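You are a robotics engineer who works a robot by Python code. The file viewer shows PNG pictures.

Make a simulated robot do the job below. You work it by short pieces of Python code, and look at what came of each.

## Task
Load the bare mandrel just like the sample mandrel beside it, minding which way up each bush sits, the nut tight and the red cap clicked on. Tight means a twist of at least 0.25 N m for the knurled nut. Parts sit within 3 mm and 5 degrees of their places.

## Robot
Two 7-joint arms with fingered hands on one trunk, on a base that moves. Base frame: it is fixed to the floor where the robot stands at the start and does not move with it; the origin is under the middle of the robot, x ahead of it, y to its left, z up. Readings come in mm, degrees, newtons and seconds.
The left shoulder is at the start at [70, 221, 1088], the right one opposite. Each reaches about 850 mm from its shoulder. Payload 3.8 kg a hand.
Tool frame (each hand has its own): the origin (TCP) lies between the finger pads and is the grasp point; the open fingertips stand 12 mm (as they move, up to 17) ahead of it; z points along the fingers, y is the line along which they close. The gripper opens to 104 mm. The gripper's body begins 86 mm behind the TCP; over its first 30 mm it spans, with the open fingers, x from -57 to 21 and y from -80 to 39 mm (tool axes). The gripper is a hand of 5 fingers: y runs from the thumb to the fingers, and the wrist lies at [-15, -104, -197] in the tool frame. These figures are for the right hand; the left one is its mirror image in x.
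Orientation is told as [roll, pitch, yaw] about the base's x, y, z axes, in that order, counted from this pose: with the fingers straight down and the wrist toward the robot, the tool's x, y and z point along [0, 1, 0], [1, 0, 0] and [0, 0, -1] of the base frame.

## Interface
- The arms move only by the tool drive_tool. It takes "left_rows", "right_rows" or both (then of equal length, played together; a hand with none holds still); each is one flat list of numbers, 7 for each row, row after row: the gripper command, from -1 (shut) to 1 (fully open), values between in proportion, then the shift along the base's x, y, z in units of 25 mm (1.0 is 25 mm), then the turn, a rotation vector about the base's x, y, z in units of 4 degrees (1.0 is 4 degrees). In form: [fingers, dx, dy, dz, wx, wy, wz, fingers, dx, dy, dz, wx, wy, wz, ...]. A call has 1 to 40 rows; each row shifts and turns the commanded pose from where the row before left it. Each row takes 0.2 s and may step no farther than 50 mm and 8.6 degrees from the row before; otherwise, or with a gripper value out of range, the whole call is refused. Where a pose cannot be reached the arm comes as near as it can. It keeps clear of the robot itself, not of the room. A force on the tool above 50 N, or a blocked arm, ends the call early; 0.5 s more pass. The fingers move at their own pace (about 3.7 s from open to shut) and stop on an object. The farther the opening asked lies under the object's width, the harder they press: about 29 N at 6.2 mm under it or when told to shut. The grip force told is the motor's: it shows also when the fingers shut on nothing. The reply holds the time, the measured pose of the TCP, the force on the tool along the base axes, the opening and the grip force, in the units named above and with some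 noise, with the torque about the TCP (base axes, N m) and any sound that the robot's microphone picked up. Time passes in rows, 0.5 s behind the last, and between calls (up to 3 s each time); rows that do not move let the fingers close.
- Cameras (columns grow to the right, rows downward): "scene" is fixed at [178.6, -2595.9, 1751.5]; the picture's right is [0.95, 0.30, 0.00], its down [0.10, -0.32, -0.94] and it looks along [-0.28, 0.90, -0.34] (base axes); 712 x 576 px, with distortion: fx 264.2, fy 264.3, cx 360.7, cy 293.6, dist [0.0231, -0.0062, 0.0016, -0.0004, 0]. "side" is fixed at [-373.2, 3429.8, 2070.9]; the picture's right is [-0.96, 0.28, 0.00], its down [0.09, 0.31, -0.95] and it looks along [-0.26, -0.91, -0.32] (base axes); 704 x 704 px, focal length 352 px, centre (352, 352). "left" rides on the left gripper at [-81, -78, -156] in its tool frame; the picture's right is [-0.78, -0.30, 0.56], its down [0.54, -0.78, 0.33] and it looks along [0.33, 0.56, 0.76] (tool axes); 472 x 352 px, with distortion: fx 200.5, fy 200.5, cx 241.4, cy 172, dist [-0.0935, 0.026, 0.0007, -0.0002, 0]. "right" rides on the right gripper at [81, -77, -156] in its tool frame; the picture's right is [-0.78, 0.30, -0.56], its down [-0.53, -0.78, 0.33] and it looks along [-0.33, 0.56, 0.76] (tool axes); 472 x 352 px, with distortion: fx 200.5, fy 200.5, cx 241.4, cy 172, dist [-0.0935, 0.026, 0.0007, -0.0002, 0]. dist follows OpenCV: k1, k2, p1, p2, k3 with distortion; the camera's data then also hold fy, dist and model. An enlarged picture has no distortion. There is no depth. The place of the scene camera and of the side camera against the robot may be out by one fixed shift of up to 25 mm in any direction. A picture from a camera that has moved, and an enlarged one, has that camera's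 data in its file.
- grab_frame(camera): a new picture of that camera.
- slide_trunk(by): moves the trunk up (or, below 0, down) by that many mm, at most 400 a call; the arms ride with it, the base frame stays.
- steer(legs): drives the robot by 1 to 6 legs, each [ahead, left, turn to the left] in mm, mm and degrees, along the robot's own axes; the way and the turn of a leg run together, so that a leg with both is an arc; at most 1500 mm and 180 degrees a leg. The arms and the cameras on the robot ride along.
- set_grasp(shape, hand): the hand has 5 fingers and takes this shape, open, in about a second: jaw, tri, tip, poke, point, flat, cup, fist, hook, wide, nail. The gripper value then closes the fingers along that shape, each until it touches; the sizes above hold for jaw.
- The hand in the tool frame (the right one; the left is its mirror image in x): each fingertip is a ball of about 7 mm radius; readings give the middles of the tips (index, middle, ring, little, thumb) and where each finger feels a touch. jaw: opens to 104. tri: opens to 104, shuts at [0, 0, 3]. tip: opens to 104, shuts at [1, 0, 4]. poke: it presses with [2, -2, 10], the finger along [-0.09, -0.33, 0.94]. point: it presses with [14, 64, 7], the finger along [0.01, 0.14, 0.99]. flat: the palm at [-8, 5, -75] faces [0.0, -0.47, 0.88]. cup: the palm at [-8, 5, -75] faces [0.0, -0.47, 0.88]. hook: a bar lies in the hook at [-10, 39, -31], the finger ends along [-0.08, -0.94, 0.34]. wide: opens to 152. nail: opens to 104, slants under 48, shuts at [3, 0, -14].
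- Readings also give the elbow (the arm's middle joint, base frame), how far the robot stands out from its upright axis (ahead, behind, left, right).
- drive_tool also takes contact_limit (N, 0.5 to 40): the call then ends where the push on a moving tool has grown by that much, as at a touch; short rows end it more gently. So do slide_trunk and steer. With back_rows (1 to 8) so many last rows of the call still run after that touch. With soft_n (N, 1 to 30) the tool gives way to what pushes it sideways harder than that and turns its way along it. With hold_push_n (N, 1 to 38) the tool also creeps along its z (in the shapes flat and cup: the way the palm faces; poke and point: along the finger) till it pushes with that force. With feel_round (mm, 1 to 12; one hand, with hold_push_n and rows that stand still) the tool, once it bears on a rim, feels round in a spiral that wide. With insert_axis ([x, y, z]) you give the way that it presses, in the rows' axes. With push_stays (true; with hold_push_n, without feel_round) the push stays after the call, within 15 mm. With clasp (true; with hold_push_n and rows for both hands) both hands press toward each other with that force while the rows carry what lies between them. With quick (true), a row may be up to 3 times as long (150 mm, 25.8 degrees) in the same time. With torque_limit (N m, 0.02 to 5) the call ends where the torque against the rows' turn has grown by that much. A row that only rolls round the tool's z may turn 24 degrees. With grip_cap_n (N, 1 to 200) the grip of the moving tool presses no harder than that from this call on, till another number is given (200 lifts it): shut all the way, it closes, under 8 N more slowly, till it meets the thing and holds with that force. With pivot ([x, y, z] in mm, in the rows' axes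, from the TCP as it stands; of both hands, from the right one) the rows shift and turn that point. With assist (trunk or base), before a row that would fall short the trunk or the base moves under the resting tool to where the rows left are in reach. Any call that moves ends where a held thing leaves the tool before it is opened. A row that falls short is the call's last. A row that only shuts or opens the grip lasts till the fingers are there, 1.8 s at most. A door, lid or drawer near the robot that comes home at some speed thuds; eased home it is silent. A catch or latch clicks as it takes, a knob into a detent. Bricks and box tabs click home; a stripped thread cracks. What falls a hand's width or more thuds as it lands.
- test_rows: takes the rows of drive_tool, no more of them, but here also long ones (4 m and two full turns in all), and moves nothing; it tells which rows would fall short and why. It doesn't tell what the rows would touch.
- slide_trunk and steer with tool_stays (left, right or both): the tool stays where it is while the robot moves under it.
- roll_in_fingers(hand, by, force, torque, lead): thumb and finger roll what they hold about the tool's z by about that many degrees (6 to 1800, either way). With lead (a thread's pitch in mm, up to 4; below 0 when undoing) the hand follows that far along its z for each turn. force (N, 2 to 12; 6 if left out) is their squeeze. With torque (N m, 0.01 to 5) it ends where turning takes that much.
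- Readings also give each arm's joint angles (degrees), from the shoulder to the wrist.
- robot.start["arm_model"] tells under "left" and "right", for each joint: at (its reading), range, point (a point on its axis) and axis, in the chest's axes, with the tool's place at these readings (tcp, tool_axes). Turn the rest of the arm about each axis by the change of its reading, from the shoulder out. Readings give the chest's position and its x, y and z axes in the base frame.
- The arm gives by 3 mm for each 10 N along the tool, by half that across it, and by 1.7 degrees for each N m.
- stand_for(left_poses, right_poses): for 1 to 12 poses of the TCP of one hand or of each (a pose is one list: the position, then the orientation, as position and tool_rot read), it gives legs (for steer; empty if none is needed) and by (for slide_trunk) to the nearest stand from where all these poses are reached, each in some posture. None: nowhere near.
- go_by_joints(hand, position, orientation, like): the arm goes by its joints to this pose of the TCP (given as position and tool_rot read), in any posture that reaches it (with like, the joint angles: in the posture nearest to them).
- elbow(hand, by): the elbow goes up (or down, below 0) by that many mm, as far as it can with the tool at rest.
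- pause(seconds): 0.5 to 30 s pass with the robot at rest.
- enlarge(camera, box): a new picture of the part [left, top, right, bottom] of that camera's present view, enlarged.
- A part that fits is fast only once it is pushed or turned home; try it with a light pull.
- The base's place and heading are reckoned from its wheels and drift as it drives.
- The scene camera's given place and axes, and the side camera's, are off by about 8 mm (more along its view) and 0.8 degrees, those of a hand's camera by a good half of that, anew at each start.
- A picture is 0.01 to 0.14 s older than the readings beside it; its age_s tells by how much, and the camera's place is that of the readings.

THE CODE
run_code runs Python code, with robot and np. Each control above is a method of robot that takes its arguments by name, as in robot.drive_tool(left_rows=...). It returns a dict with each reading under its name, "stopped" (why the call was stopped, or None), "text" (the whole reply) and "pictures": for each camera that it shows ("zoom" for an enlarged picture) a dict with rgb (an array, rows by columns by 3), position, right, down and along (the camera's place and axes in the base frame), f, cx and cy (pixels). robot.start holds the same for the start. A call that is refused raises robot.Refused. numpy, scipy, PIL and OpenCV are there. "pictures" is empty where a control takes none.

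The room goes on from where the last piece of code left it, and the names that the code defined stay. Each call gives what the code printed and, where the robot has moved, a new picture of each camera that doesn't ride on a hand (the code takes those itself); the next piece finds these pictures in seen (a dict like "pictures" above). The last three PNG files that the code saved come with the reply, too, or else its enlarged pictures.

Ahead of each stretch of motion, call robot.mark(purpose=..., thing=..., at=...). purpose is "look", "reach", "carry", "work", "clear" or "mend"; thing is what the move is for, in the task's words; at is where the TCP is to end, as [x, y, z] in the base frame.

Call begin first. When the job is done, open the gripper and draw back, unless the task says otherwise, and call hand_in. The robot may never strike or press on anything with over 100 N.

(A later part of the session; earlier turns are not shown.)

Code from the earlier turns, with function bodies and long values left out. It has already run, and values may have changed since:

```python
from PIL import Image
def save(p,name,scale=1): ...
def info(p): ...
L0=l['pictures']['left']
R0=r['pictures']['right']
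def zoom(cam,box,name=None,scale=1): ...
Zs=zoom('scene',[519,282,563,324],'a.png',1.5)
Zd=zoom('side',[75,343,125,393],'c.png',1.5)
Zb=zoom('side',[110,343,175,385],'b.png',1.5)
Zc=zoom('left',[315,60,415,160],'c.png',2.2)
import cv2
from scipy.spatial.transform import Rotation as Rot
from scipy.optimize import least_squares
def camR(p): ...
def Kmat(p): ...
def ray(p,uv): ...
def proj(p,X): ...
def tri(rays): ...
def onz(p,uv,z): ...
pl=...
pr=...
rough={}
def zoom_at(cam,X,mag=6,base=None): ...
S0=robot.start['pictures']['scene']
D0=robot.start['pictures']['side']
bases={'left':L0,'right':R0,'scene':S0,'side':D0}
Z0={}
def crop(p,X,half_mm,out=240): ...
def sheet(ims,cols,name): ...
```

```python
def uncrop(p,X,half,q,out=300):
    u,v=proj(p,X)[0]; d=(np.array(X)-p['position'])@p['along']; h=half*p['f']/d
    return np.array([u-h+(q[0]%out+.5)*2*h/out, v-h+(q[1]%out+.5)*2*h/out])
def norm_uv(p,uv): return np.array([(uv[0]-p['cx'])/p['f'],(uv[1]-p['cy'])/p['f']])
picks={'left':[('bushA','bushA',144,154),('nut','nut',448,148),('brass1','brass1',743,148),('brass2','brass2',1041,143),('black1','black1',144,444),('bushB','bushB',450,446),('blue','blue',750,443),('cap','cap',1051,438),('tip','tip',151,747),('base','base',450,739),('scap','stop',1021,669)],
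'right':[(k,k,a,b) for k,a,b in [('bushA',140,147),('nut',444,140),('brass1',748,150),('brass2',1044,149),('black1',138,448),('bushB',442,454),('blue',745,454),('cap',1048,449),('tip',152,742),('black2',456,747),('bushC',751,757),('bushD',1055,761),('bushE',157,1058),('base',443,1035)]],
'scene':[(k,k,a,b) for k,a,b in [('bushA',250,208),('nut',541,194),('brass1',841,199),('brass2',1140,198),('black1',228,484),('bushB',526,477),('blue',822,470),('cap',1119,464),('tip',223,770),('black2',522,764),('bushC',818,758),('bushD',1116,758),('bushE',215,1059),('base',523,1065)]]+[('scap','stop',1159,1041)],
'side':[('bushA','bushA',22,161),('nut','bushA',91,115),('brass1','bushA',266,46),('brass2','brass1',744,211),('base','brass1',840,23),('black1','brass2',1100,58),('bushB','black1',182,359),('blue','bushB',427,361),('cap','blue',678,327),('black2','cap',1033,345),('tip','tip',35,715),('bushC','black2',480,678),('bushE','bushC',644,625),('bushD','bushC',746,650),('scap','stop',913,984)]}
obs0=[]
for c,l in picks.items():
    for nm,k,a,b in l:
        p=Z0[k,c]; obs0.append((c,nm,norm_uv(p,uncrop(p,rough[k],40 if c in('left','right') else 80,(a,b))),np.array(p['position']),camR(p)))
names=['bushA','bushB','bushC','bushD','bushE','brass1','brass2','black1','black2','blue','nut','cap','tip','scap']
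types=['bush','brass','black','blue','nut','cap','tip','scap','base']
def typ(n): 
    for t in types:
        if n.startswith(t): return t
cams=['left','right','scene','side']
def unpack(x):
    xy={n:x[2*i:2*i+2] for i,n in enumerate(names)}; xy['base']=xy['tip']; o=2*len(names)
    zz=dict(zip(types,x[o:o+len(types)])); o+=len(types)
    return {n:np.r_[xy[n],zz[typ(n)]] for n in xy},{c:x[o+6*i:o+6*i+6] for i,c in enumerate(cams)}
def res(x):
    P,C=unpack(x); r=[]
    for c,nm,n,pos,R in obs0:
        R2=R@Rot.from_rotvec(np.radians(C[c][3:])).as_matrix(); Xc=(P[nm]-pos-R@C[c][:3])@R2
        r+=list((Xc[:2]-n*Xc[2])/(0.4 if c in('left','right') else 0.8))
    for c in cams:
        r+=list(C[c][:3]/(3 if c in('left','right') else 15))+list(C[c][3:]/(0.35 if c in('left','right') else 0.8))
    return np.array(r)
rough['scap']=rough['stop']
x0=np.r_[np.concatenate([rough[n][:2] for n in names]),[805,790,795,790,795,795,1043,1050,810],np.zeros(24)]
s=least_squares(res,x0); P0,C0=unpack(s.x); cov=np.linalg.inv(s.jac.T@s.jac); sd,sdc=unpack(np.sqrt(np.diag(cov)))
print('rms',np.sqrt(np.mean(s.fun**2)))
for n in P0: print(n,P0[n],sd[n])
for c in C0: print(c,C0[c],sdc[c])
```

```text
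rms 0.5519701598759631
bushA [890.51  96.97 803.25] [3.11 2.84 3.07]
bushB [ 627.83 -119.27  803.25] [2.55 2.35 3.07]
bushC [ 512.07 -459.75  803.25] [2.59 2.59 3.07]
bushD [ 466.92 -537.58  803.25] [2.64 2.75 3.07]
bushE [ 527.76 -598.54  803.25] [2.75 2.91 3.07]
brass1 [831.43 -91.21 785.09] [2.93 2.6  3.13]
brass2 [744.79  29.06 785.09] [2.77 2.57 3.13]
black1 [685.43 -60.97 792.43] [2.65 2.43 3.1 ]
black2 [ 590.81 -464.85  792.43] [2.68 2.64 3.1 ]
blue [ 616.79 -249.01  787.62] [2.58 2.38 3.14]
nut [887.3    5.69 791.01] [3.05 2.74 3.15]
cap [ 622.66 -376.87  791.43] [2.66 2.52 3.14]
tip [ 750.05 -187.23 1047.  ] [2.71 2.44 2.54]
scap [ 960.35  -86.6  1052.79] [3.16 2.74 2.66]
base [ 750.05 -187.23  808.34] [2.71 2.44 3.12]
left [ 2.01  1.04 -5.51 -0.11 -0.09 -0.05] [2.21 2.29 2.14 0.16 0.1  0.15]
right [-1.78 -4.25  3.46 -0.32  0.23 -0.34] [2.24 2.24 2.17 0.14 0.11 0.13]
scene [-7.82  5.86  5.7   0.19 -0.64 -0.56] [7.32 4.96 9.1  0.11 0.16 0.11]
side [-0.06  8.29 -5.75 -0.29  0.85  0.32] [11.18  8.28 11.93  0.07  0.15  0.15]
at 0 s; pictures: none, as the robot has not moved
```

```python
from PIL import ImageDraw
CAL={c:C0[c].copy() for c in cams}
def fix(p,c,cal=None):
    cal=CAL[c] if cal is None else cal
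    R=camR(p); R2=R@Rot.from_rotvec(np.radians(cal[3:])).as_matrix()
    q=dict(p); q['position']=np.array(p['position'])+R@cal[:3]; q['right'],q['down'],q['along']=R2.T; return q
def rectify(p,X,ex,ey,rx,ry,res=0.2):
    a=np.arange(rx[0],rx[1],res); b=np.arange(ry[1],ry[0],-res)
    A,B=np.meshgrid(a,b); W=np.array(X)+A[...,None]*ex+B[...,None]*ey
    uv=proj(p,W.reshape(-1,3)).reshape(A.shape+(2,)).astype(np.float32)
    return cv2.remap(p['rgb'],uv[...,0],uv[...,1],cv2.INTER_CUBIC)
def sideview(p,X,rx,ry,res=0.25,tick=10):
    v=np.array(X)-p['position']; ex=np.cross(v,[0,0,1.]); ex/=np.linalg.norm(ex)
    im=Image.fromarray(rectify(p,[X[0],X[1],0],ex,np.array([0,0,1.]),rx,ry,res)); d=ImageDraw.Draw(im)
    for z in range(int(np.ceil(ry[0]/tick))*tick,int(ry[1]),tick):
        y=(ry[1]-z)/res; d.line([(0,y),(14,y)],fill=(255,255,0)); d.text((16,y-5),str(z),fill=(255,255,0)); d.line([(im.width-14,y),(im.width,y)],fill=(255,255,0))
    return im
ims=[sideview(fix(Zs,'scene'),P0['scap'],(-35,35),(770,1065)),sideview(fix(Zd,'side'),P0['scap'],(-35,35),(770,1065)),sideview(fix(Zb,'side'),P0['tip'],(-35,35),(770,1065))]
Zm=zoom('scene',[495,282,539,324]); ims.append(sideview(fix(Zm,'scene'),P0['tip'],(-35,35),(770,1065)))
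sheet(ims,4,'a.png')
ks=['bushA','bushB','bushC','bushD','bushE','brass1','brass2','black1','black2','blue','nut','cap']
sheet([sideview(fix(Z0[k,'scene'],'scene'),P0[k],(-30,30),(762,812),0.2,5) for k in ks],4,'b.png')
```

```text
at 0 s; pictures: a.png, b.png
```

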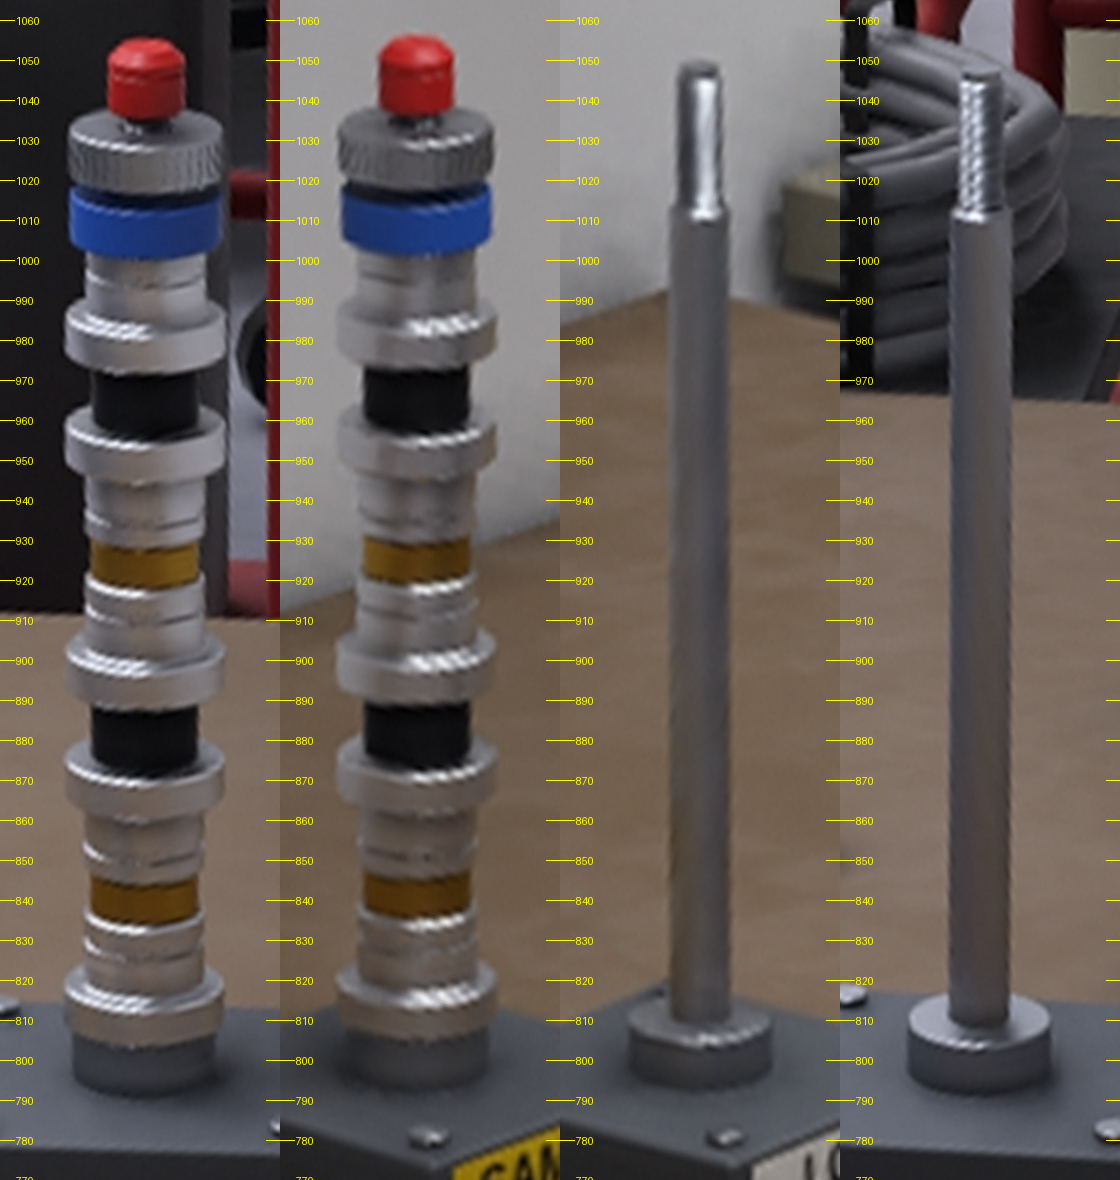

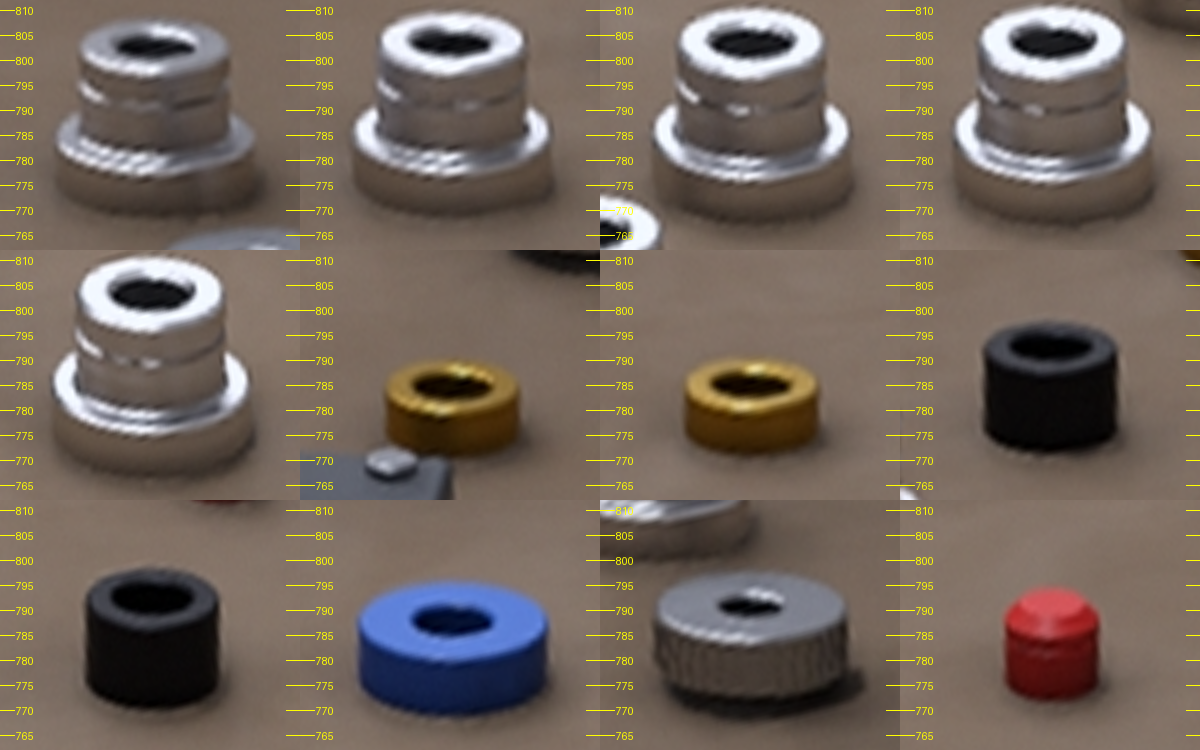

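```python
AM=robot.start['arm_model']
def orth(M):
    u,s,vt=np.linalg.svd(np.array(M,float)); return u@vt
def rv(v): return Rot.from_rotvec(v).as_matrix()
def Rz(a): return rv([0,0,np.radians(a)])
RT0=np.array([[0,1,0],[1,0,0],[0,0,-1.]]).T
def rpy2R(rpy): return Rot.from_euler('xyz',rpy,degrees=True).as_matrix()@RT0
def R2rpy(R): return Rot.from_matrix(R@RT0.T).as_euler('xyz',degrees=True)
def rod(a,t):
    K=np.array([[0,-a[2],a[1]],[a[2],0,-a[0]],[-a[1],a[0],0]]); return np.eye(3)+np.sin(t)*K+(1-np.cos(t))*K@K
MOD={h:dict(at=np.array(AM[h]['at']),lo=np.array(AM[h]['range'])[:,0],hi=np.array(AM[h]['range'])[:,1],pt=np.array(AM[h]['point']),ax=np.array([np.array(a)/np.linalg.norm(a) for a in AM[h]['axis']]),tcp=np.array(AM[h]['tcp']),R=orth(np.array(AM[h]['tool_axes']).T)) for h in('left','right')}
def fk(h,q):
    m=MOD[h]; R=np.eye(3); t=np.zeros(3); pts=[];axs=[]
    for i in range(7):
        pts.append(R@m['pt'][i]+t); axs.append(R@m['ax'][i])
        Ri=rod(m['ax'][i],np.radians(q[i]-m['at'][i])); t=t+R@(m['pt'][i]-Ri@m['pt'][i]); R=R@Ri
    return R@m['tcp']+t,R@m['R'],np.array(pts),np.array(axs)
def ik(h,p,R,q0,chest,it=60,center=0.0):
    m=MOD[h]; cp,cR=chest; p=cR.T@(p-cp); R=cR.T@R; q=np.array(q0,float)
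    mid=(m['lo']+m['hi'])/2; half=(m['hi']-m['lo'])/2
    for k in range(it):
        t,Rt,pts,axs=fk(h,q); e=np.r_[(p-t)/300,Rot.from_matrix(R@Rt.T).as_rotvec()]
        if np.abs(e).max()<1e-4 and (center==0 or k>it-10): break
        J=np.vstack([np.cross(axs,t-pts).T/300,axs.T]); w=np.ones(7)
        for _ in range(3):
            Jw=J*w; Jp=Jw.T@np.linalg.inv(Jw@Jw.T+1e-3*np.eye(6)); dq=Jp@e
            if center and k<it-10: dq+=w*((np.eye(7)-Jp@Jw)@(-center*((q-mid)/half)**5))
            dq=np.degrees(dq); bad=((q>=m['hi'])&(dq>0))|((q<=m['lo'])&(dq<0))
            if not bad.any(): break
            w[bad]=0
        dq*=min(1,15/max(1e-9,np.abs(dq).max())); q=np.clip(q+dq,m['lo'],m['hi'])
    t,Rt,pts,axs=fk(h,q); err=np.linalg.norm(p-t)+300*np.linalg.norm(Rot.from_matrix(R@Rt.T).as_rotvec())
    return q,err,pts@cR.T+cp
BA=-21.4; EU=Rz(BA)[:,0]; EV=Rz(BA)[:,1]; TZ=775.3
def uv(X): return np.array([X@EU,X@EV,X[2]])
def grip_R(h,phi,th):
    # th: heading of tool y against the bench normal, positive = turned inward; phi: lean about the pinch axis, positive = index side up
    s=1 if h=='right' else -1
    return Rz(BA+s*th)@rv([np.radians(s*phi),0,0])@RT0
CH0=(np.array(robot.start['chest position']),orth(np.array(robot.start['chest axes']).T))
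def chest_at(u,v,dz,hd=BA): return (u*EU+v*EV+Rz(hd)@CH0[0]+[0,0,dz],Rz(hd)@CH0[1])
def at(n,z): return np.r_[P0[n][:2],z]
for n in P0: print(n,uv(P0[n]))
def margin(h,q): return np.minimum(q-MOD[h]['lo'],MOD[h]['hi']-q).min()
tasks=[('right','bushE',795,35),('right','tip',1080,35),('right','tip',828,35),('right','bushD',795,-85),('right','bushC',795,-85),('right','tip',1070,95),('right','tip',858,95),('right','blue',784,35),('right','cap',787,0),('right','tip',1075,0),
('left','bushA',795,35),('left','brass1',784,35),('left','bushB',795,35),('left','tip',1080,35),('left','tip',840,35),('left','nut',788,0),('left','tip',1075,0)]
import time
def evalstand(u,v,dz,verbose=True):
    ch=chest_at(u,v,dz)
    for h,n,z,phi in tasks:
        ths={35:[-30,0,30],0:[-20,10,40],-85:[30,60,90],95:[-60,-30,0]}[phi]; out=[]
        for th in ths:
            q0=np.array([60,30,-30,90,60,-50,20.]); q0[6]+=0
            best=None
            for q5,q6,q7 in[(60,-50,20),(60,-50,-90),(60,-50,120),(-60,50,0)]:
                q0[4:]=q5,q6,q7
                q,e,pts=ik(h,at(n,z),grip_R(h,phi,th),q0,ch,40,0.3)
                sc=margin(h,q) if e<1 else -e
                if best is None or sc>best[0]+15: best=(sc,q,pts)
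                if sc>10: break
            out.append('%4d:%4.0f %s'%(th,best[0],np.round(best[1]).astype(int)))
        print(h[0],n,z,phi,' | '.join(out))
t=time.time(); evalstand(190,70,60); print(time.time()-t)
```

```text
bushA [793.73 415.21 803.25]
bushB [628.06 118.04 803.25]
bushC [ 644.52 -241.21  803.25]
bushD [ 630.88 -330.15  803.25]
bushE [ 709.77 -364.71  803.25]
brass1 [807.39 218.44 785.09]
brass2 [682.83 298.81 785.09]
black1 [660.42 193.33 792.43]
black2 [ 719.69 -217.23  792.43]
blue [665.13  -6.79 787.62]
nut [824.05 329.06 791.01]
cap [ 717.24 -123.69  791.43]
tip [ 766.66   99.35 1047.  ]
scap [ 925.74  269.78 1052.79]
base [766.66  99.35 808.34]
r bushE 795 35  -30:  45 [-11  62  11  99  68 -32  41] |    0:  54 [ 14  53   6  77  95 -61 -14] |   30:  28 [ 49  50 -20  43 101 -87 -48]
r tip 1080 35  -30:  19 [ 86  22 -59 108  35 -96 107] |    0:  40 [ 83  30 -53 104  57 -75  74] |   30:  43 [ 84  26 -50  86  84 -72  32]
r tip 828 35  -30:  33 [ 35  10 -43 102  -7 -73  89] |    0:  46 [ 44  23 -45  97  31 -56  60] |   30:  45 [ 55  22 -47  79  71 -56  12]
r bushD 795 -85   30:  27 [  4  68 -48 117 -58 -75  34] |   60:  31 [-24   9  25 113 -61  26  -7] |   90:  30 [-36  64   7  95  12  47 -49]
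r bushC 795 -85   30:  27 [ 11  52 -53 117 -60 -78  20] |   60:  26 [-16  65 -27 118 -84 -44  44] |   90:  38 [-28  57   0 106   6  33 -51]
r tip 1070 95  -60:  18 [ 25  -5 -42 113 -63 -58 143] |  -30:  24 [ 22   2 -25 120  -4 -34 103] |    0:  38 [ 36  20 -24 106  75 -31  56]
r tip 858 95  -60:  21 [ 15  -2 -41  86  84  48   7] |  -30:  27 [ 12   4 -26  92  43   5  54] |    0:  27 [ 23   4 -14  78 105 -41  -5]
r blue 784 35  -30:  19 [  5  24 -29 125  -8 -64  83] |    0:  25 [ 17  42 -31 119  34 -47  55] |   30:  41 [ 31  43 -36 103  76 -53   7]
r cap 787 0  -20:  31 [ 41  43 -47 113  16 -84  69] |   10:  31 [ 38  52 -43 113  32 -64  39] |   40:  39 [ 40  54 -41 105  60 -55  -5]
r tip 1075 0  -20:  20 [120  11 -91  83  70 -95  89] |   10:  30 [109  20 -78  91  65 -85  59] |   40:  38 [101  23 -68  88  73 -77  23]
l bushA 795 35  -30:  50 [ 20  51 -13  94  47 -42  55] |    0:  60 [ 34  47 -14  72  85 -55  -4] |   30:  27 [ 65  35 -26  29  92 -82 -46]
l brass1 784 35  -30:  45 [ 28  27 -25  99  13 -55  73] |    0:  58 [ 39  36 -32  86  59 -46  29] |   30:  50 [ 54  29 -34  59  87 -65 -19]
l bushB 795 35  -30:  14 [  1  21 -33 130 -15 -68  85] |    0:  18 [ 13  41 -33 126  25 -51  62] |   30:  32 [ 28  45 -37 112  70 -51  16]
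l tip 1080 35  -30:  22 [ 84  33 -56 114  40 -93 104] |    0:  37 [ 79  38 -48 107  62 -74  69] |   30:  41 [ 82  34 -46  88  89 -74  27]
l tip 840 35  -30:  35 [ 32  17 -37 109   0 -72  84] |    0:  42 [ 42  31 -40 102  39 -55  54] |   30:  52 [ 53  29 -42  83  77 -59   8]
l nut 788 0  -20:  43 [ 52  39 -45  87  23 -72  55] |   10:  58 [ 51  44 -42  85  45 -57  18] |   40:  57 [ 55  42 -41  73  72 -58 -29]
l tip 1075 0  -20:  21 [120  23 -92  92  70 -94  87] |   10:  30 [107  31 -76  97  66 -85  55] |   40:  37 [ 99  33 -65  94  76 -78  19]
0.3227832317352295
at 0 s; pictures: none, as the robot has not moved
```

```python
evalstand(175,70,0)
A=zoom('side',[125,290,205,360],'a.png',1.5)
B=zoom('scene',[440,225,510,285],'b.png',1.5)
C=zoom('side',[90,330,260,480],'c.png',1.5)
```

```text
r bushE 795 35  -30:  42 [ -8  62  17 102  68 -42  44] |    0:  51 [ 18  58   5  80  96 -64  -8] |   30:  26 [ 55  54 -23  47 103 -89 -41]
r tip 1080 35  -30:  22 [100  23 -64 101  47 -93 108] |    0:  38 [ 93  28 -55  96  64 -77  73] |   30:  39 [ 94  23 -51  77  88 -76  31]
r tip 828 35  -30:  34 [ 45  11 -44 103   0 -80  90] |    0:  45 [ 52  24 -46  99  36 -61  62] |   30:  46 [ 62  23 -47  80  74 -60  16]
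r bushD 795 -85   30:  18 [ 11  76 -49 126 -48 -77  30] |   60:  22 [  4  97 -52 122 -77 -58  65] |   90:  40 [  8  99 -54 104  55  57 -72]
r bushC 795 -85   30:  18 [ 17  58 -53 126 -52 -81  14] |   60:  16 [ -9  79 -32 128 -69 -51  41] |   90:  29 [-35  59  13 115   1  27 -40]
r tip 1070 95  -60:  18 [ 36  -5 -42 113 -54 -65 136] |  -30:  24 [ 33   4 -26 120  -2 -43 107] |    0:  39 [ 45  20 -24 105  70 -36  66]
r tip 858 95  -60:  24 [ 21   1 -44  94  99  52  -6] |  -30:  21 [ 12  -2 -21 100  21  -7  70] |    0:  31 [ 27   8 -18  85  99 -36  10]
r blue 784 35  -30:  15 [ 14  26 -30 129  -2 -74  83] |    0:  21 [ 25  45 -31 123  39 -55  59] |   30:  38 [ 38  44 -35 106  78 -58  13]
r cap 787 0  -20:  26 [ 55  47 -54 114  26 -89  71] |   10:  30 [ 49  54 -46 114  40 -69  39] |   40:  37 [ 49  55 -42 107  65 -61  -3]
r tip 1075 0  -20:  19 [126   8 -90  73  75 -96  82] |   10:  29 [117  17 -78  81  71 -86  54] |   40:  35 [109  20 -68  78  79 -80  19]
l bushA 795 35  -30:  48 [ 26  53 -13  96  50 -49  57] |    0:  56 [ 41  50 -16  75  85 -59   3] |   30:  30 [ 70  38 -29  33  94 -85 -39]
l brass1 784 35  -30:  42 [ 35  30 -27 102  18 -63  75] |    0:  56 [ 45  38 -32  88  60 -52  33] |   30:  47 [ 60  30 -35  61  87 -68 -13]
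l bushB 795 35  -30:   9 [ 11  22 -34 135  -9 -79  83] |    0:  14 [ 22  44 -33 130  32 -59  65] |   30:  29 [ 35  46 -37 115  72 -57  22]
l tip 1080 35  -30:  24 [ 98  33 -61 107  51 -91 104] |    0:  39 [ 91  36 -51  99  69 -76  67] |   30:  37 [ 92  30 -48  79  93 -78  26]
l tip 840 35  -30:  34 [ 42  19 -38 110   7 -80  86] |    0:  41 [ 50  32 -41 103  44 -61  57] |   30:  51 [ 61  30 -43  83  79 -64  12]
l nut 788 0  -20:  38 [ 61  41 -48  88  30 -77  54] |   10:  52 [ 59  45 -44  86  49 -63  18] |   40:  51 [ 62  43 -42  73  74 -64 -27]
l tip 1075 0  -20:  20 [126  19 -91  83  75 -95  80] |   10:  28 [115  27 -76  88  72 -87  50] |   40:  34 [107  29 -66  84  82 -81  15]
at 0 s; pictures: a.png, b.png, c.png
```

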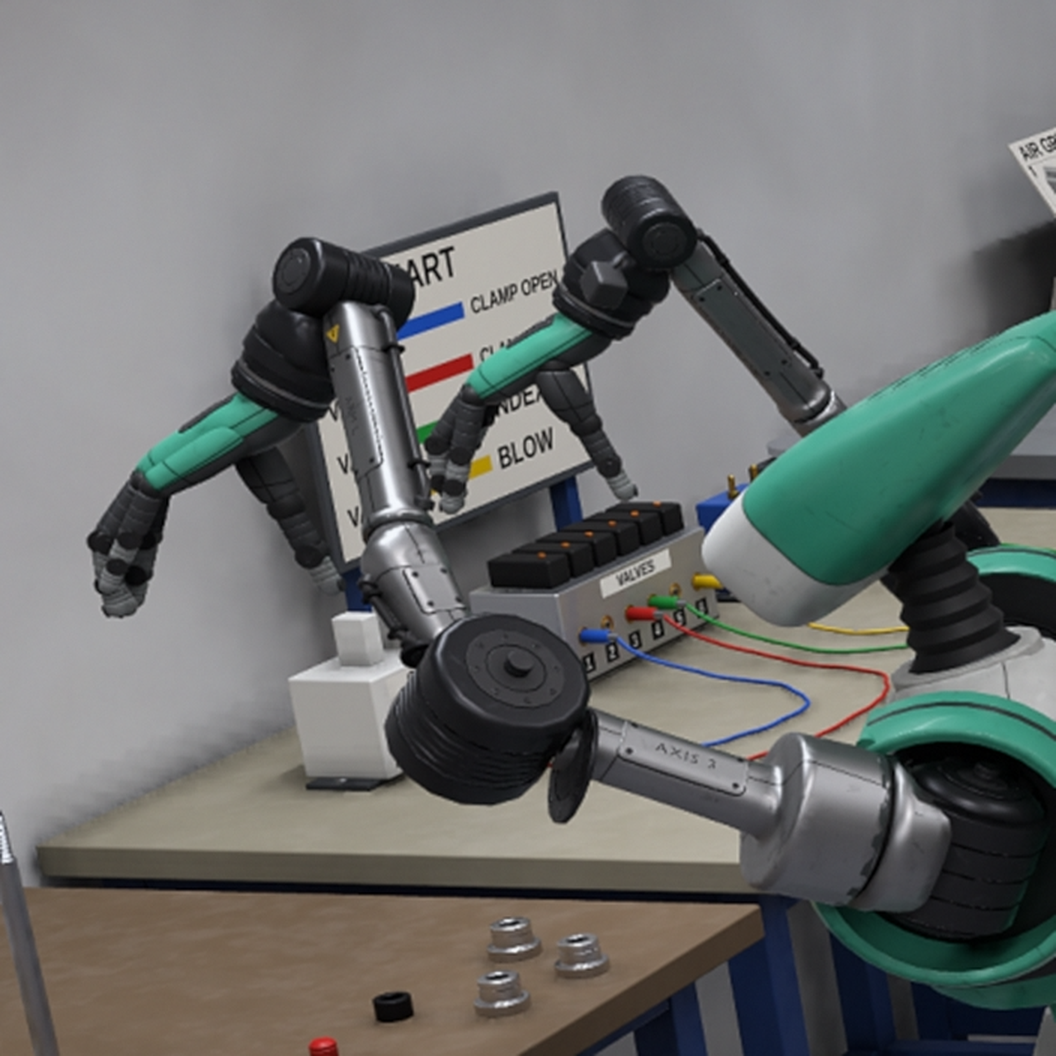

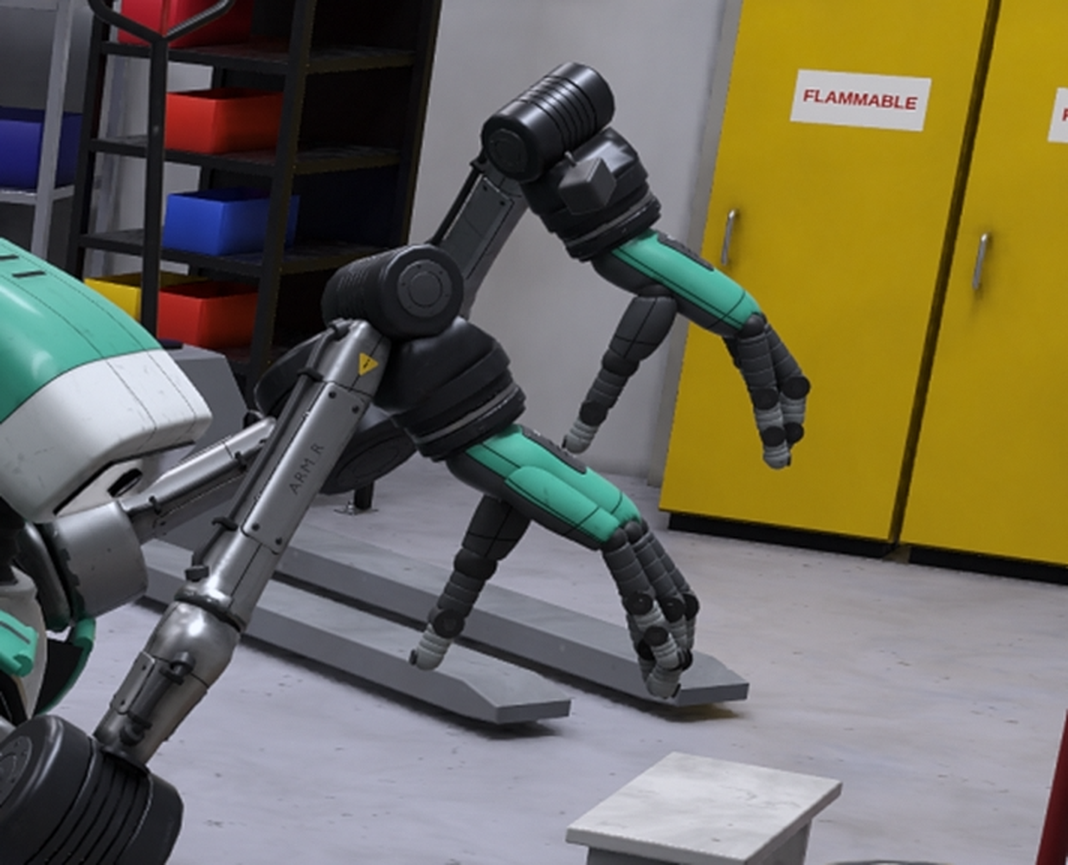

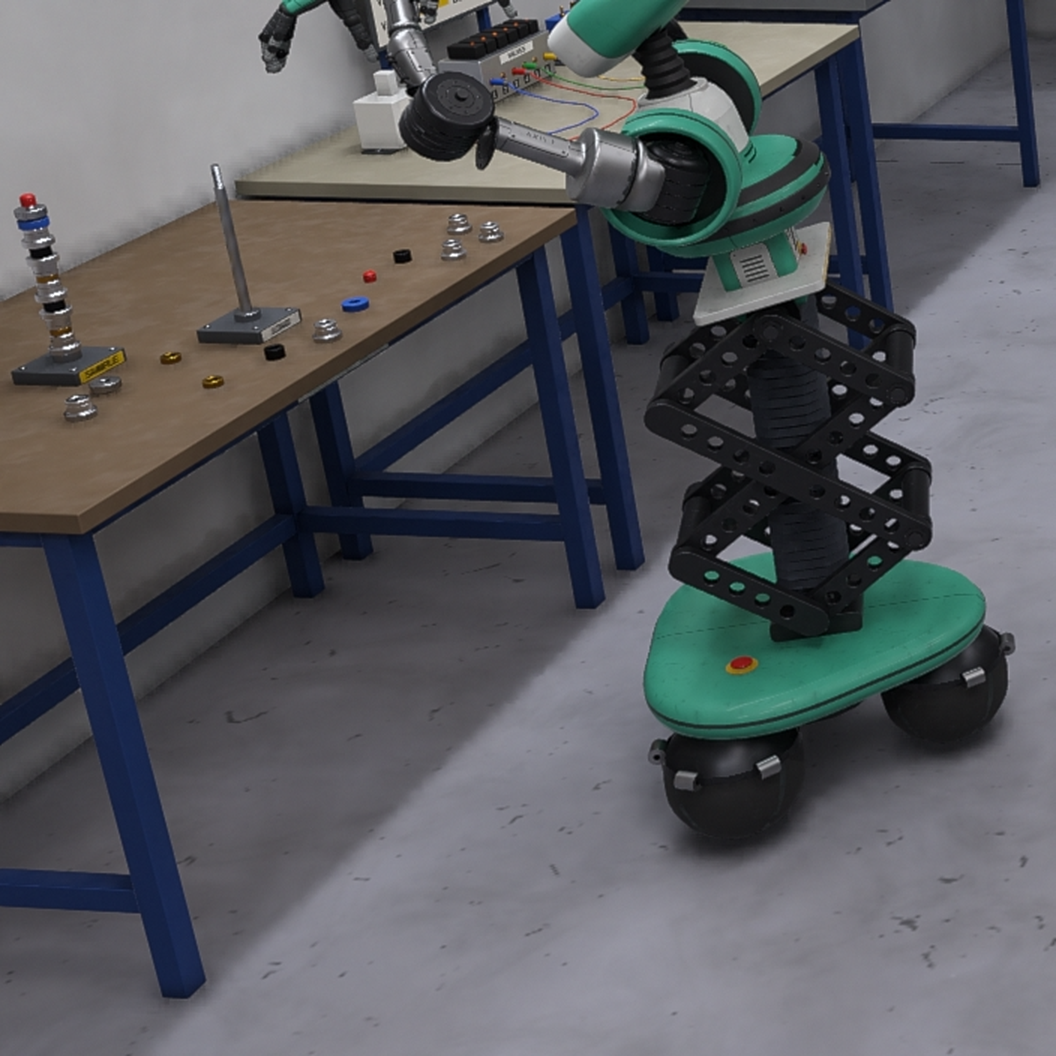

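```python
robot.mark(purpose='reach',thing='the first bush, at the bench with the bare mandrel',at=[528,-598,795])
r=robot.steer(legs=[[172,37,-21.6]]); print(r['text']); last=r
L1=robot.grab_frame(camera='left')['pictures']['left']; R1=robot.grab_frame(camera='right')['pictures']['right']
save(L1,'a.png',2); save(R1,'b.png',2); print(info(L1),info(R1))
```

```text
clock: 2.2
left_position: [670.5, -128.7, 1264.0]
left_tool_rot: [0.0, -0.1, -22.3]
left_wrist_force: [0.3, 0.2, 0.0]
left_moment: [-0.01, -0.03, 0.01]
left_gripper_width: 103.7
left_grip_force: 0.0
left_shape: jaw
left_fingertips: [[-6.3, 58.2, 2.7], [11.0, 58.8, 4.2], [27.8, 60.3, 0.6], [43.5, 57.2, -18.1], [-0.3, -58.7, 2.6]]
left_joint angles: [128.9, 20.1, -58.1, 78.3, 73.5, -115.2, 51.9]
left_elbow: [583.3, 162.3, 1227.8]
right_position: [411.3, -484.5, 1216.9]
right_tool_rot: [0.1, -0.1, -22.3]
right_wrist_force: [-0.3, 1.3, -0.9]
right_moment: [-0.03, -0.04, 0.02]
right_gripper_width: 103.8
right_grip_force: 0.1
right_shape: jaw
right_fingertips: [[5.3, 58.0, 2.4], [-11.0, 59.6, 4.4], [-28.6, 59.2, 0.2], [-42.8, 56.9, -19.2], [-0.3, -59.4, 2.4]]
right_joint angles: [118.1, 73.4, -45.2, 104.4, 90.2, -115.2, 28.6]
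right_elbow: [139.8, -516.0, 1139.7]
trunk travel left (down, up): [-173.0, 284.0]
robot x, y, heading: [180.5, 5.4, -22.8]
stands out: [581.0, 359.0, 377.0, 566.0]
chest position: [206.2, -6.2, 1097.2]
chest axes: [[0.9044, -0.3725, -0.2079], [0.3808, 0.9246, -0.0002], [0.1923, -0.079, 0.9781]]
{'position': array([ 567.5, -173.2, 1420. ]), 'right': array([-0.57, -0.61, -0.56]), 'down': array([-0.52,  0.79, -0.33]), 'along': array([ 0.64,  0.1 , -0.76]), 'f': 200.5, 'cx': 241.4, 'cy': 172.0, 'fy': 200.5, 'dist': array([-0.09,  0.03,  0.  , -0.  ,  0.  ]), 'model': 'radial', 'age_s': 0.021} {'position': array([ 370.9, -380.6, 1372.1]), 'right': array([-0.02, -0.83,  0.56]), 'down': array([-0.92, -0.2 , -0.33]), 'along': array([ 0.39, -0.52, -0.76]), 'f': 200.5, 'cx': 241.4, 'cy': 172.0, 'fy': 200.5, 'dist': array([-0.09,  0.03,  0.  , -0.  ,  0.  ]), 'model': 'radial', 'age_s': 0.038}
at 2 s; pictures: scene, side, a.png, b.png
```

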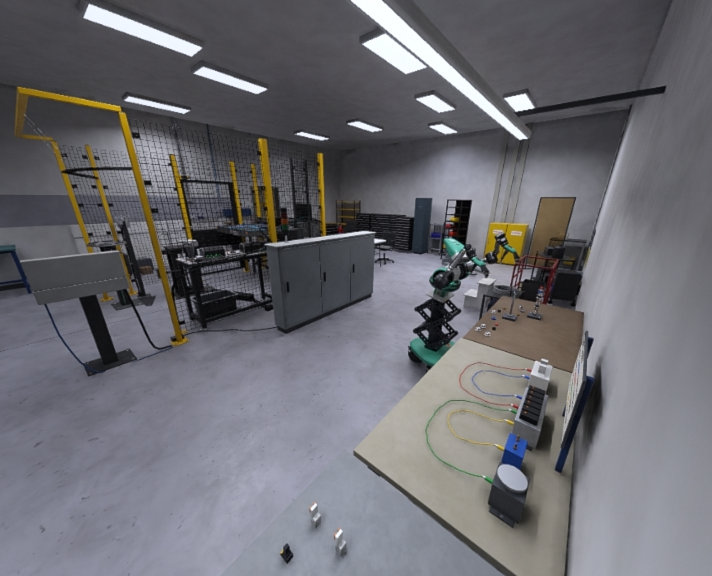

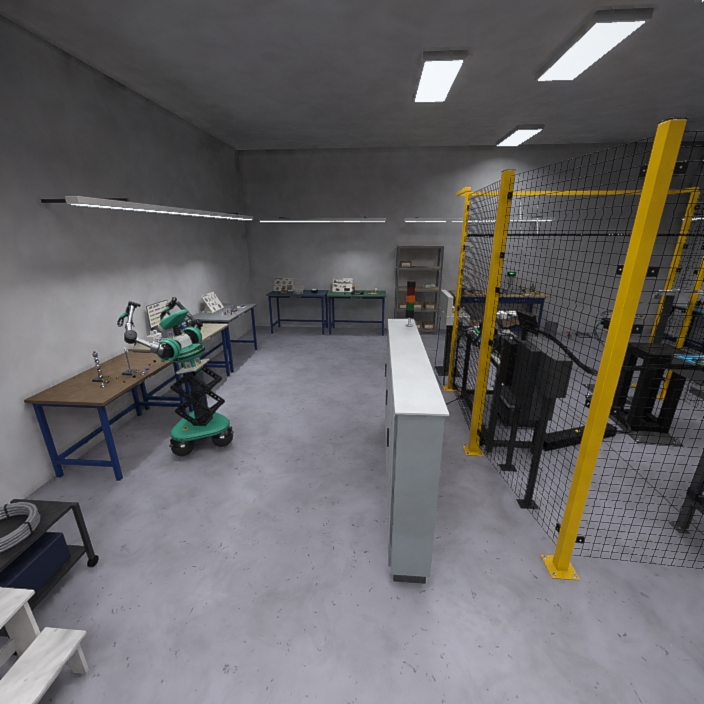

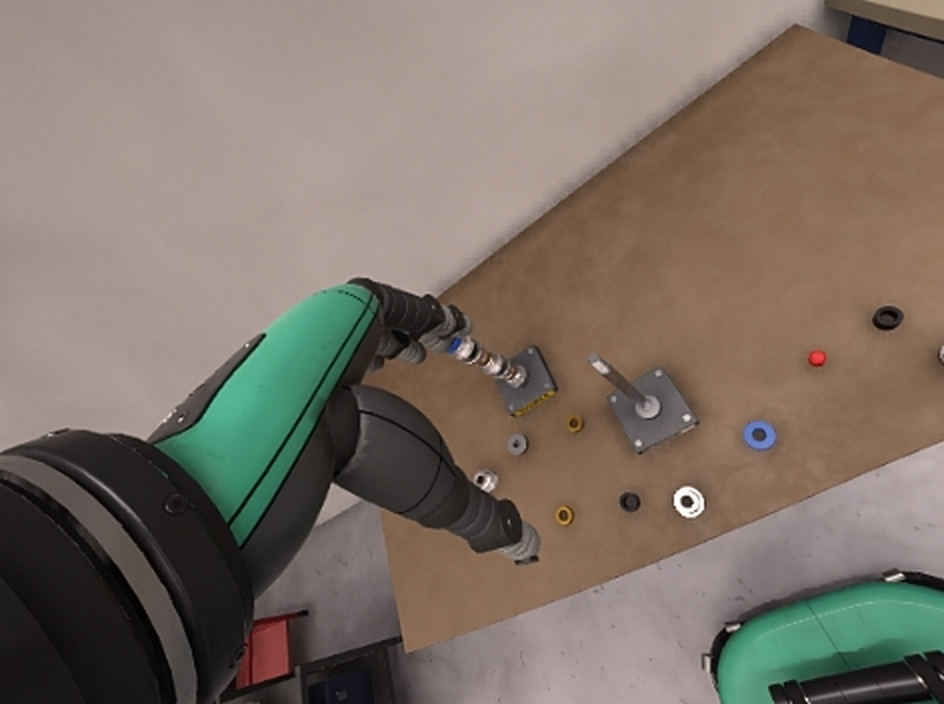

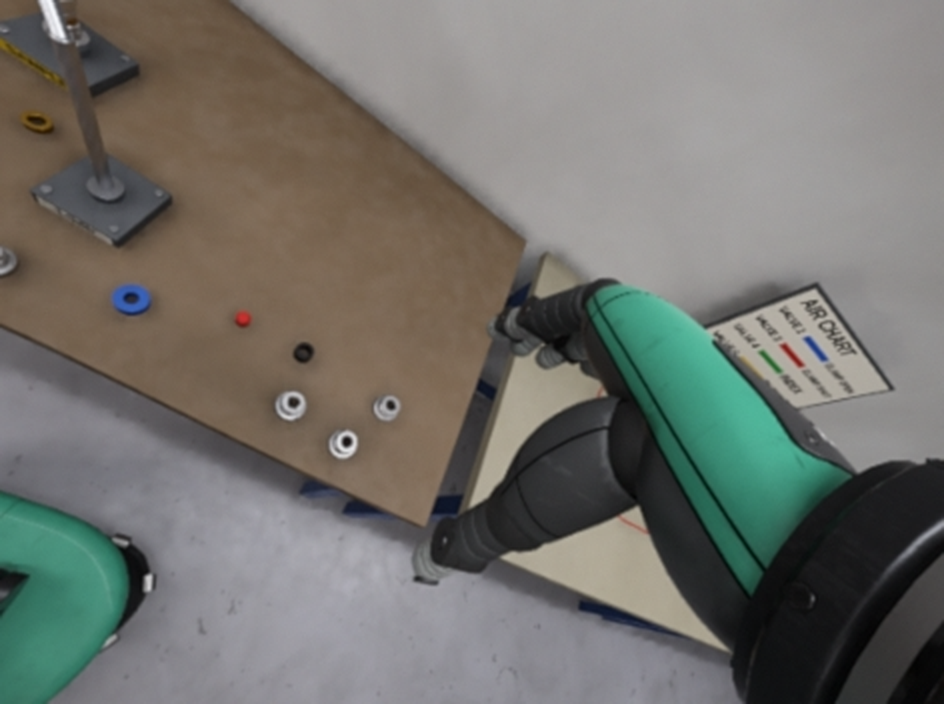

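```python
from scipy.ndimage import map_coordinates, gaussian_filter
from scipy.optimize import minimize
RAD={'bush':[14.8,8.2],'brass':[13.3,8.1],'black':[13.4,8.0],'blue':[19.0,8.0],'nut':[19.0,6.0],'cap':[9.5],'tip':[4.9],'scap':[9.5],'base':[18.0],'screw':[4.0]}
def plane_axes(n):
    n=np.array(n,float);n/=np.linalg.norm(n); ex=np.cross([0,1.,0],n); ex/=np.linalg.norm(ex); return ex,np.cross(n,ex)
def find_circle(p,X,radii,search=4.0,n=(0,0,1.),res=0.15,free=0.5,sig=0.2):
    ex,ey=plane_axes(n); H=max(radii)+search+4; N=int(round(H/res)); H=N*res
    im=rectify(p,X,ex,ey,(-H,H+res/2),(-H-res/2,H),res)
    g=np.sqrt(im.astype(float)+8)
    gx=np.stack([gaussian_filter(g[...,c],sig/res,order=(0,1)) for c in range(3)],-1).astype(np.float32); gy=np.stack([gaussian_filter(g[...,c],sig/res,order=(1,0)) for c in range(3)],-1).astype(np.float32)
    a=np.linspace(0,2*np.pi,120,endpoint=False); ca,sa=np.cos(a),np.sin(a)
    def sc(cx,cy,r):
        u=(N+(np.atleast_1d(cx)[:,None]+r*ca)/res).astype(np.float32); v=(N+(np.atleast_1d(cy)[:,None]+r*sa)/res).astype(np.float32)
        GX=cv2.remap(gx,u,v,cv2.INTER_LINEAR); GY=cv2.remap(gy,u,v,cv2.INTER_LINEAR)
        m=np.linalg.norm(GX*ca[:,None]+GY*sa[:,None],axis=-1); t=np.linalg.norm(-GX*sa[:,None]+GY*ca[:,None],axis=-1)
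        return np.sqrt(np.maximum(m-t,0)+0.003).mean(1)
    gr=np.arange(-search,search+.01,0.25); CX,CY=[m.ravel() for m in np.meshgrid(gr,gr)]
    S=sum(sc(CX,CY,r) for r in radii); i=S.argmax()
    f=lambda x:-sum(sc(x[0],x[1],r+free*np.tanh(x[2+j]))[0] for j,r in enumerate(radii))
    x0=np.r_[CX[i],CY[i],np.zeros(len(radii))]
    o=minimize(f,x0,method='Nelder-Mead',options=dict(initial_simplex=np.vstack([x0,x0+0.2*np.eye(len(x0))]),xatol=0.01,fatol=1e-5))
    x=o.x; rr=[r+free*np.tanh(x[2+j]) for j,r in enumerate(radii)]
    k=240/im.shape[0]; I=Image.fromarray(im).resize((240,240),Image.LANCZOS); d=ImageDraw.Draw(I)
    for r in rr:
        for t in a[::4]: d.point(((N+.5+(x[0]+r*np.cos(t))/res)*k,(N+.5+(x[1]+r*np.sin(t))/res)*k),fill=(0,255,0))
    return np.array(X)+x[0]*ex-x[1]*ey,rr,-o.fun/len(radii),I
def label(I,t): ImageDraw.Draw(I).text((3,3),t,fill=(255,255,0)); return I
P={k:v.copy() for k,v in P0.items()}
P['cap'][2]-=2.5; P['scap'][2]-=2.5
types=['bush','brass','black','blue','nut','cap','tip','scap','base','screw']
# screw heads
Zcf=fix(Zc,'left')
for i,q in enumerate([(371,491),(579,426),(630,584),(408,641)]):
    P['screw%d'%i]=onz(Zcf,np.array(q)/2.2,799.5); print(uv(P['screw%d'%i])-uv(P['tip']))
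    P['screw%d'%(i+4)]=P['screw%d'%i]+np.r_[(P['scap']-P['tip'])[:2],0]
OBS=[]; VIEWS={}
def survey(c,vid,ks=None,search=3.0,name=None,maxd=900):
    base=robot.grab_frame(camera=c)['pictures'][c]; bf=fix(base,c); out={}; ims=[]
    for k in (ks or list(P)):
        X=P[k]; v=X-bf['position']; d=v@bf['along']
        if d<60 or d/np.linalg.norm(v)<0.55 or np.linalg.norm(v)>maxd or -v[2]/np.linalg.norm(v)<0.25: continue
        u=proj(bf,X)[0]
        if not(10<u[0]<462 and 10<u[1]<342): continue
        mag=float(np.clip(352/(2.6*(max(RAD[typ(k)])+search+4)*200.5/d),1.5,6))
        z=zoom_at(c,X,mag,bf); zf=fix(z,c)
        Y,rr,s,I=find_circle(zf,X,RAD[typ(k)],search)
        out[k]=dict(c=c,vid=vid,k=k,n=norm_uv(zf,proj(zf,Y)[0]),pos=np.array(z['position']),R=camR(z),d=Y-X,s=s,rr=rr)
        ims.append(label(I,'%s %.1f %.1f s%.2f'%(k,*(Y-X)[:2],s)))
    if name and ims: sheet(ims,min(5,len(ims)),name)
    VIEWS[vid]=out; return out
o=survey('left','L1',search=9,name='a.png'); o=survey('right','R1',search=9,name='b.png')
ims=[]
for c in('left','right'):
    out={}
    for k in P:
        kk=k if (k,c) in Z0 else ('base' if k in('screw0','screw1','screw2','screw3') else 'sbase' if k.startswith('screw') else None)
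        if kk is None: continue
        z=Z0[kk,c]; zf=fix(z,c); Y,rr,s,I=find_circle(zf,P[k],RAD[typ(k)],2)
        out[k]=dict(c=c,vid=c[0].upper()+'0',k=k,n=norm_uv(zf,proj(zf,Y)[0]),pos=np.array(z['position']),R=camR(z),d=Y-P[k],s=s,rr=rr)
        ims.append(label(I,'%s %.1f %.1f s%.2f'%(k,*(Y-P[k])[:2],s)).resize((180,180)))
    VIEWS[c[0].upper()+'0']=out
sheet(ims,7,'c.png')
```

```text
[  38.54   39.18 -247.5 ]
[  38.87  -39.03 -247.5 ]
[ -39.37  -38.66 -247.5 ]
[ -39.33   39.51 -247.5 ]
at 2 s; pictures: a.png, b.png, c.png
```

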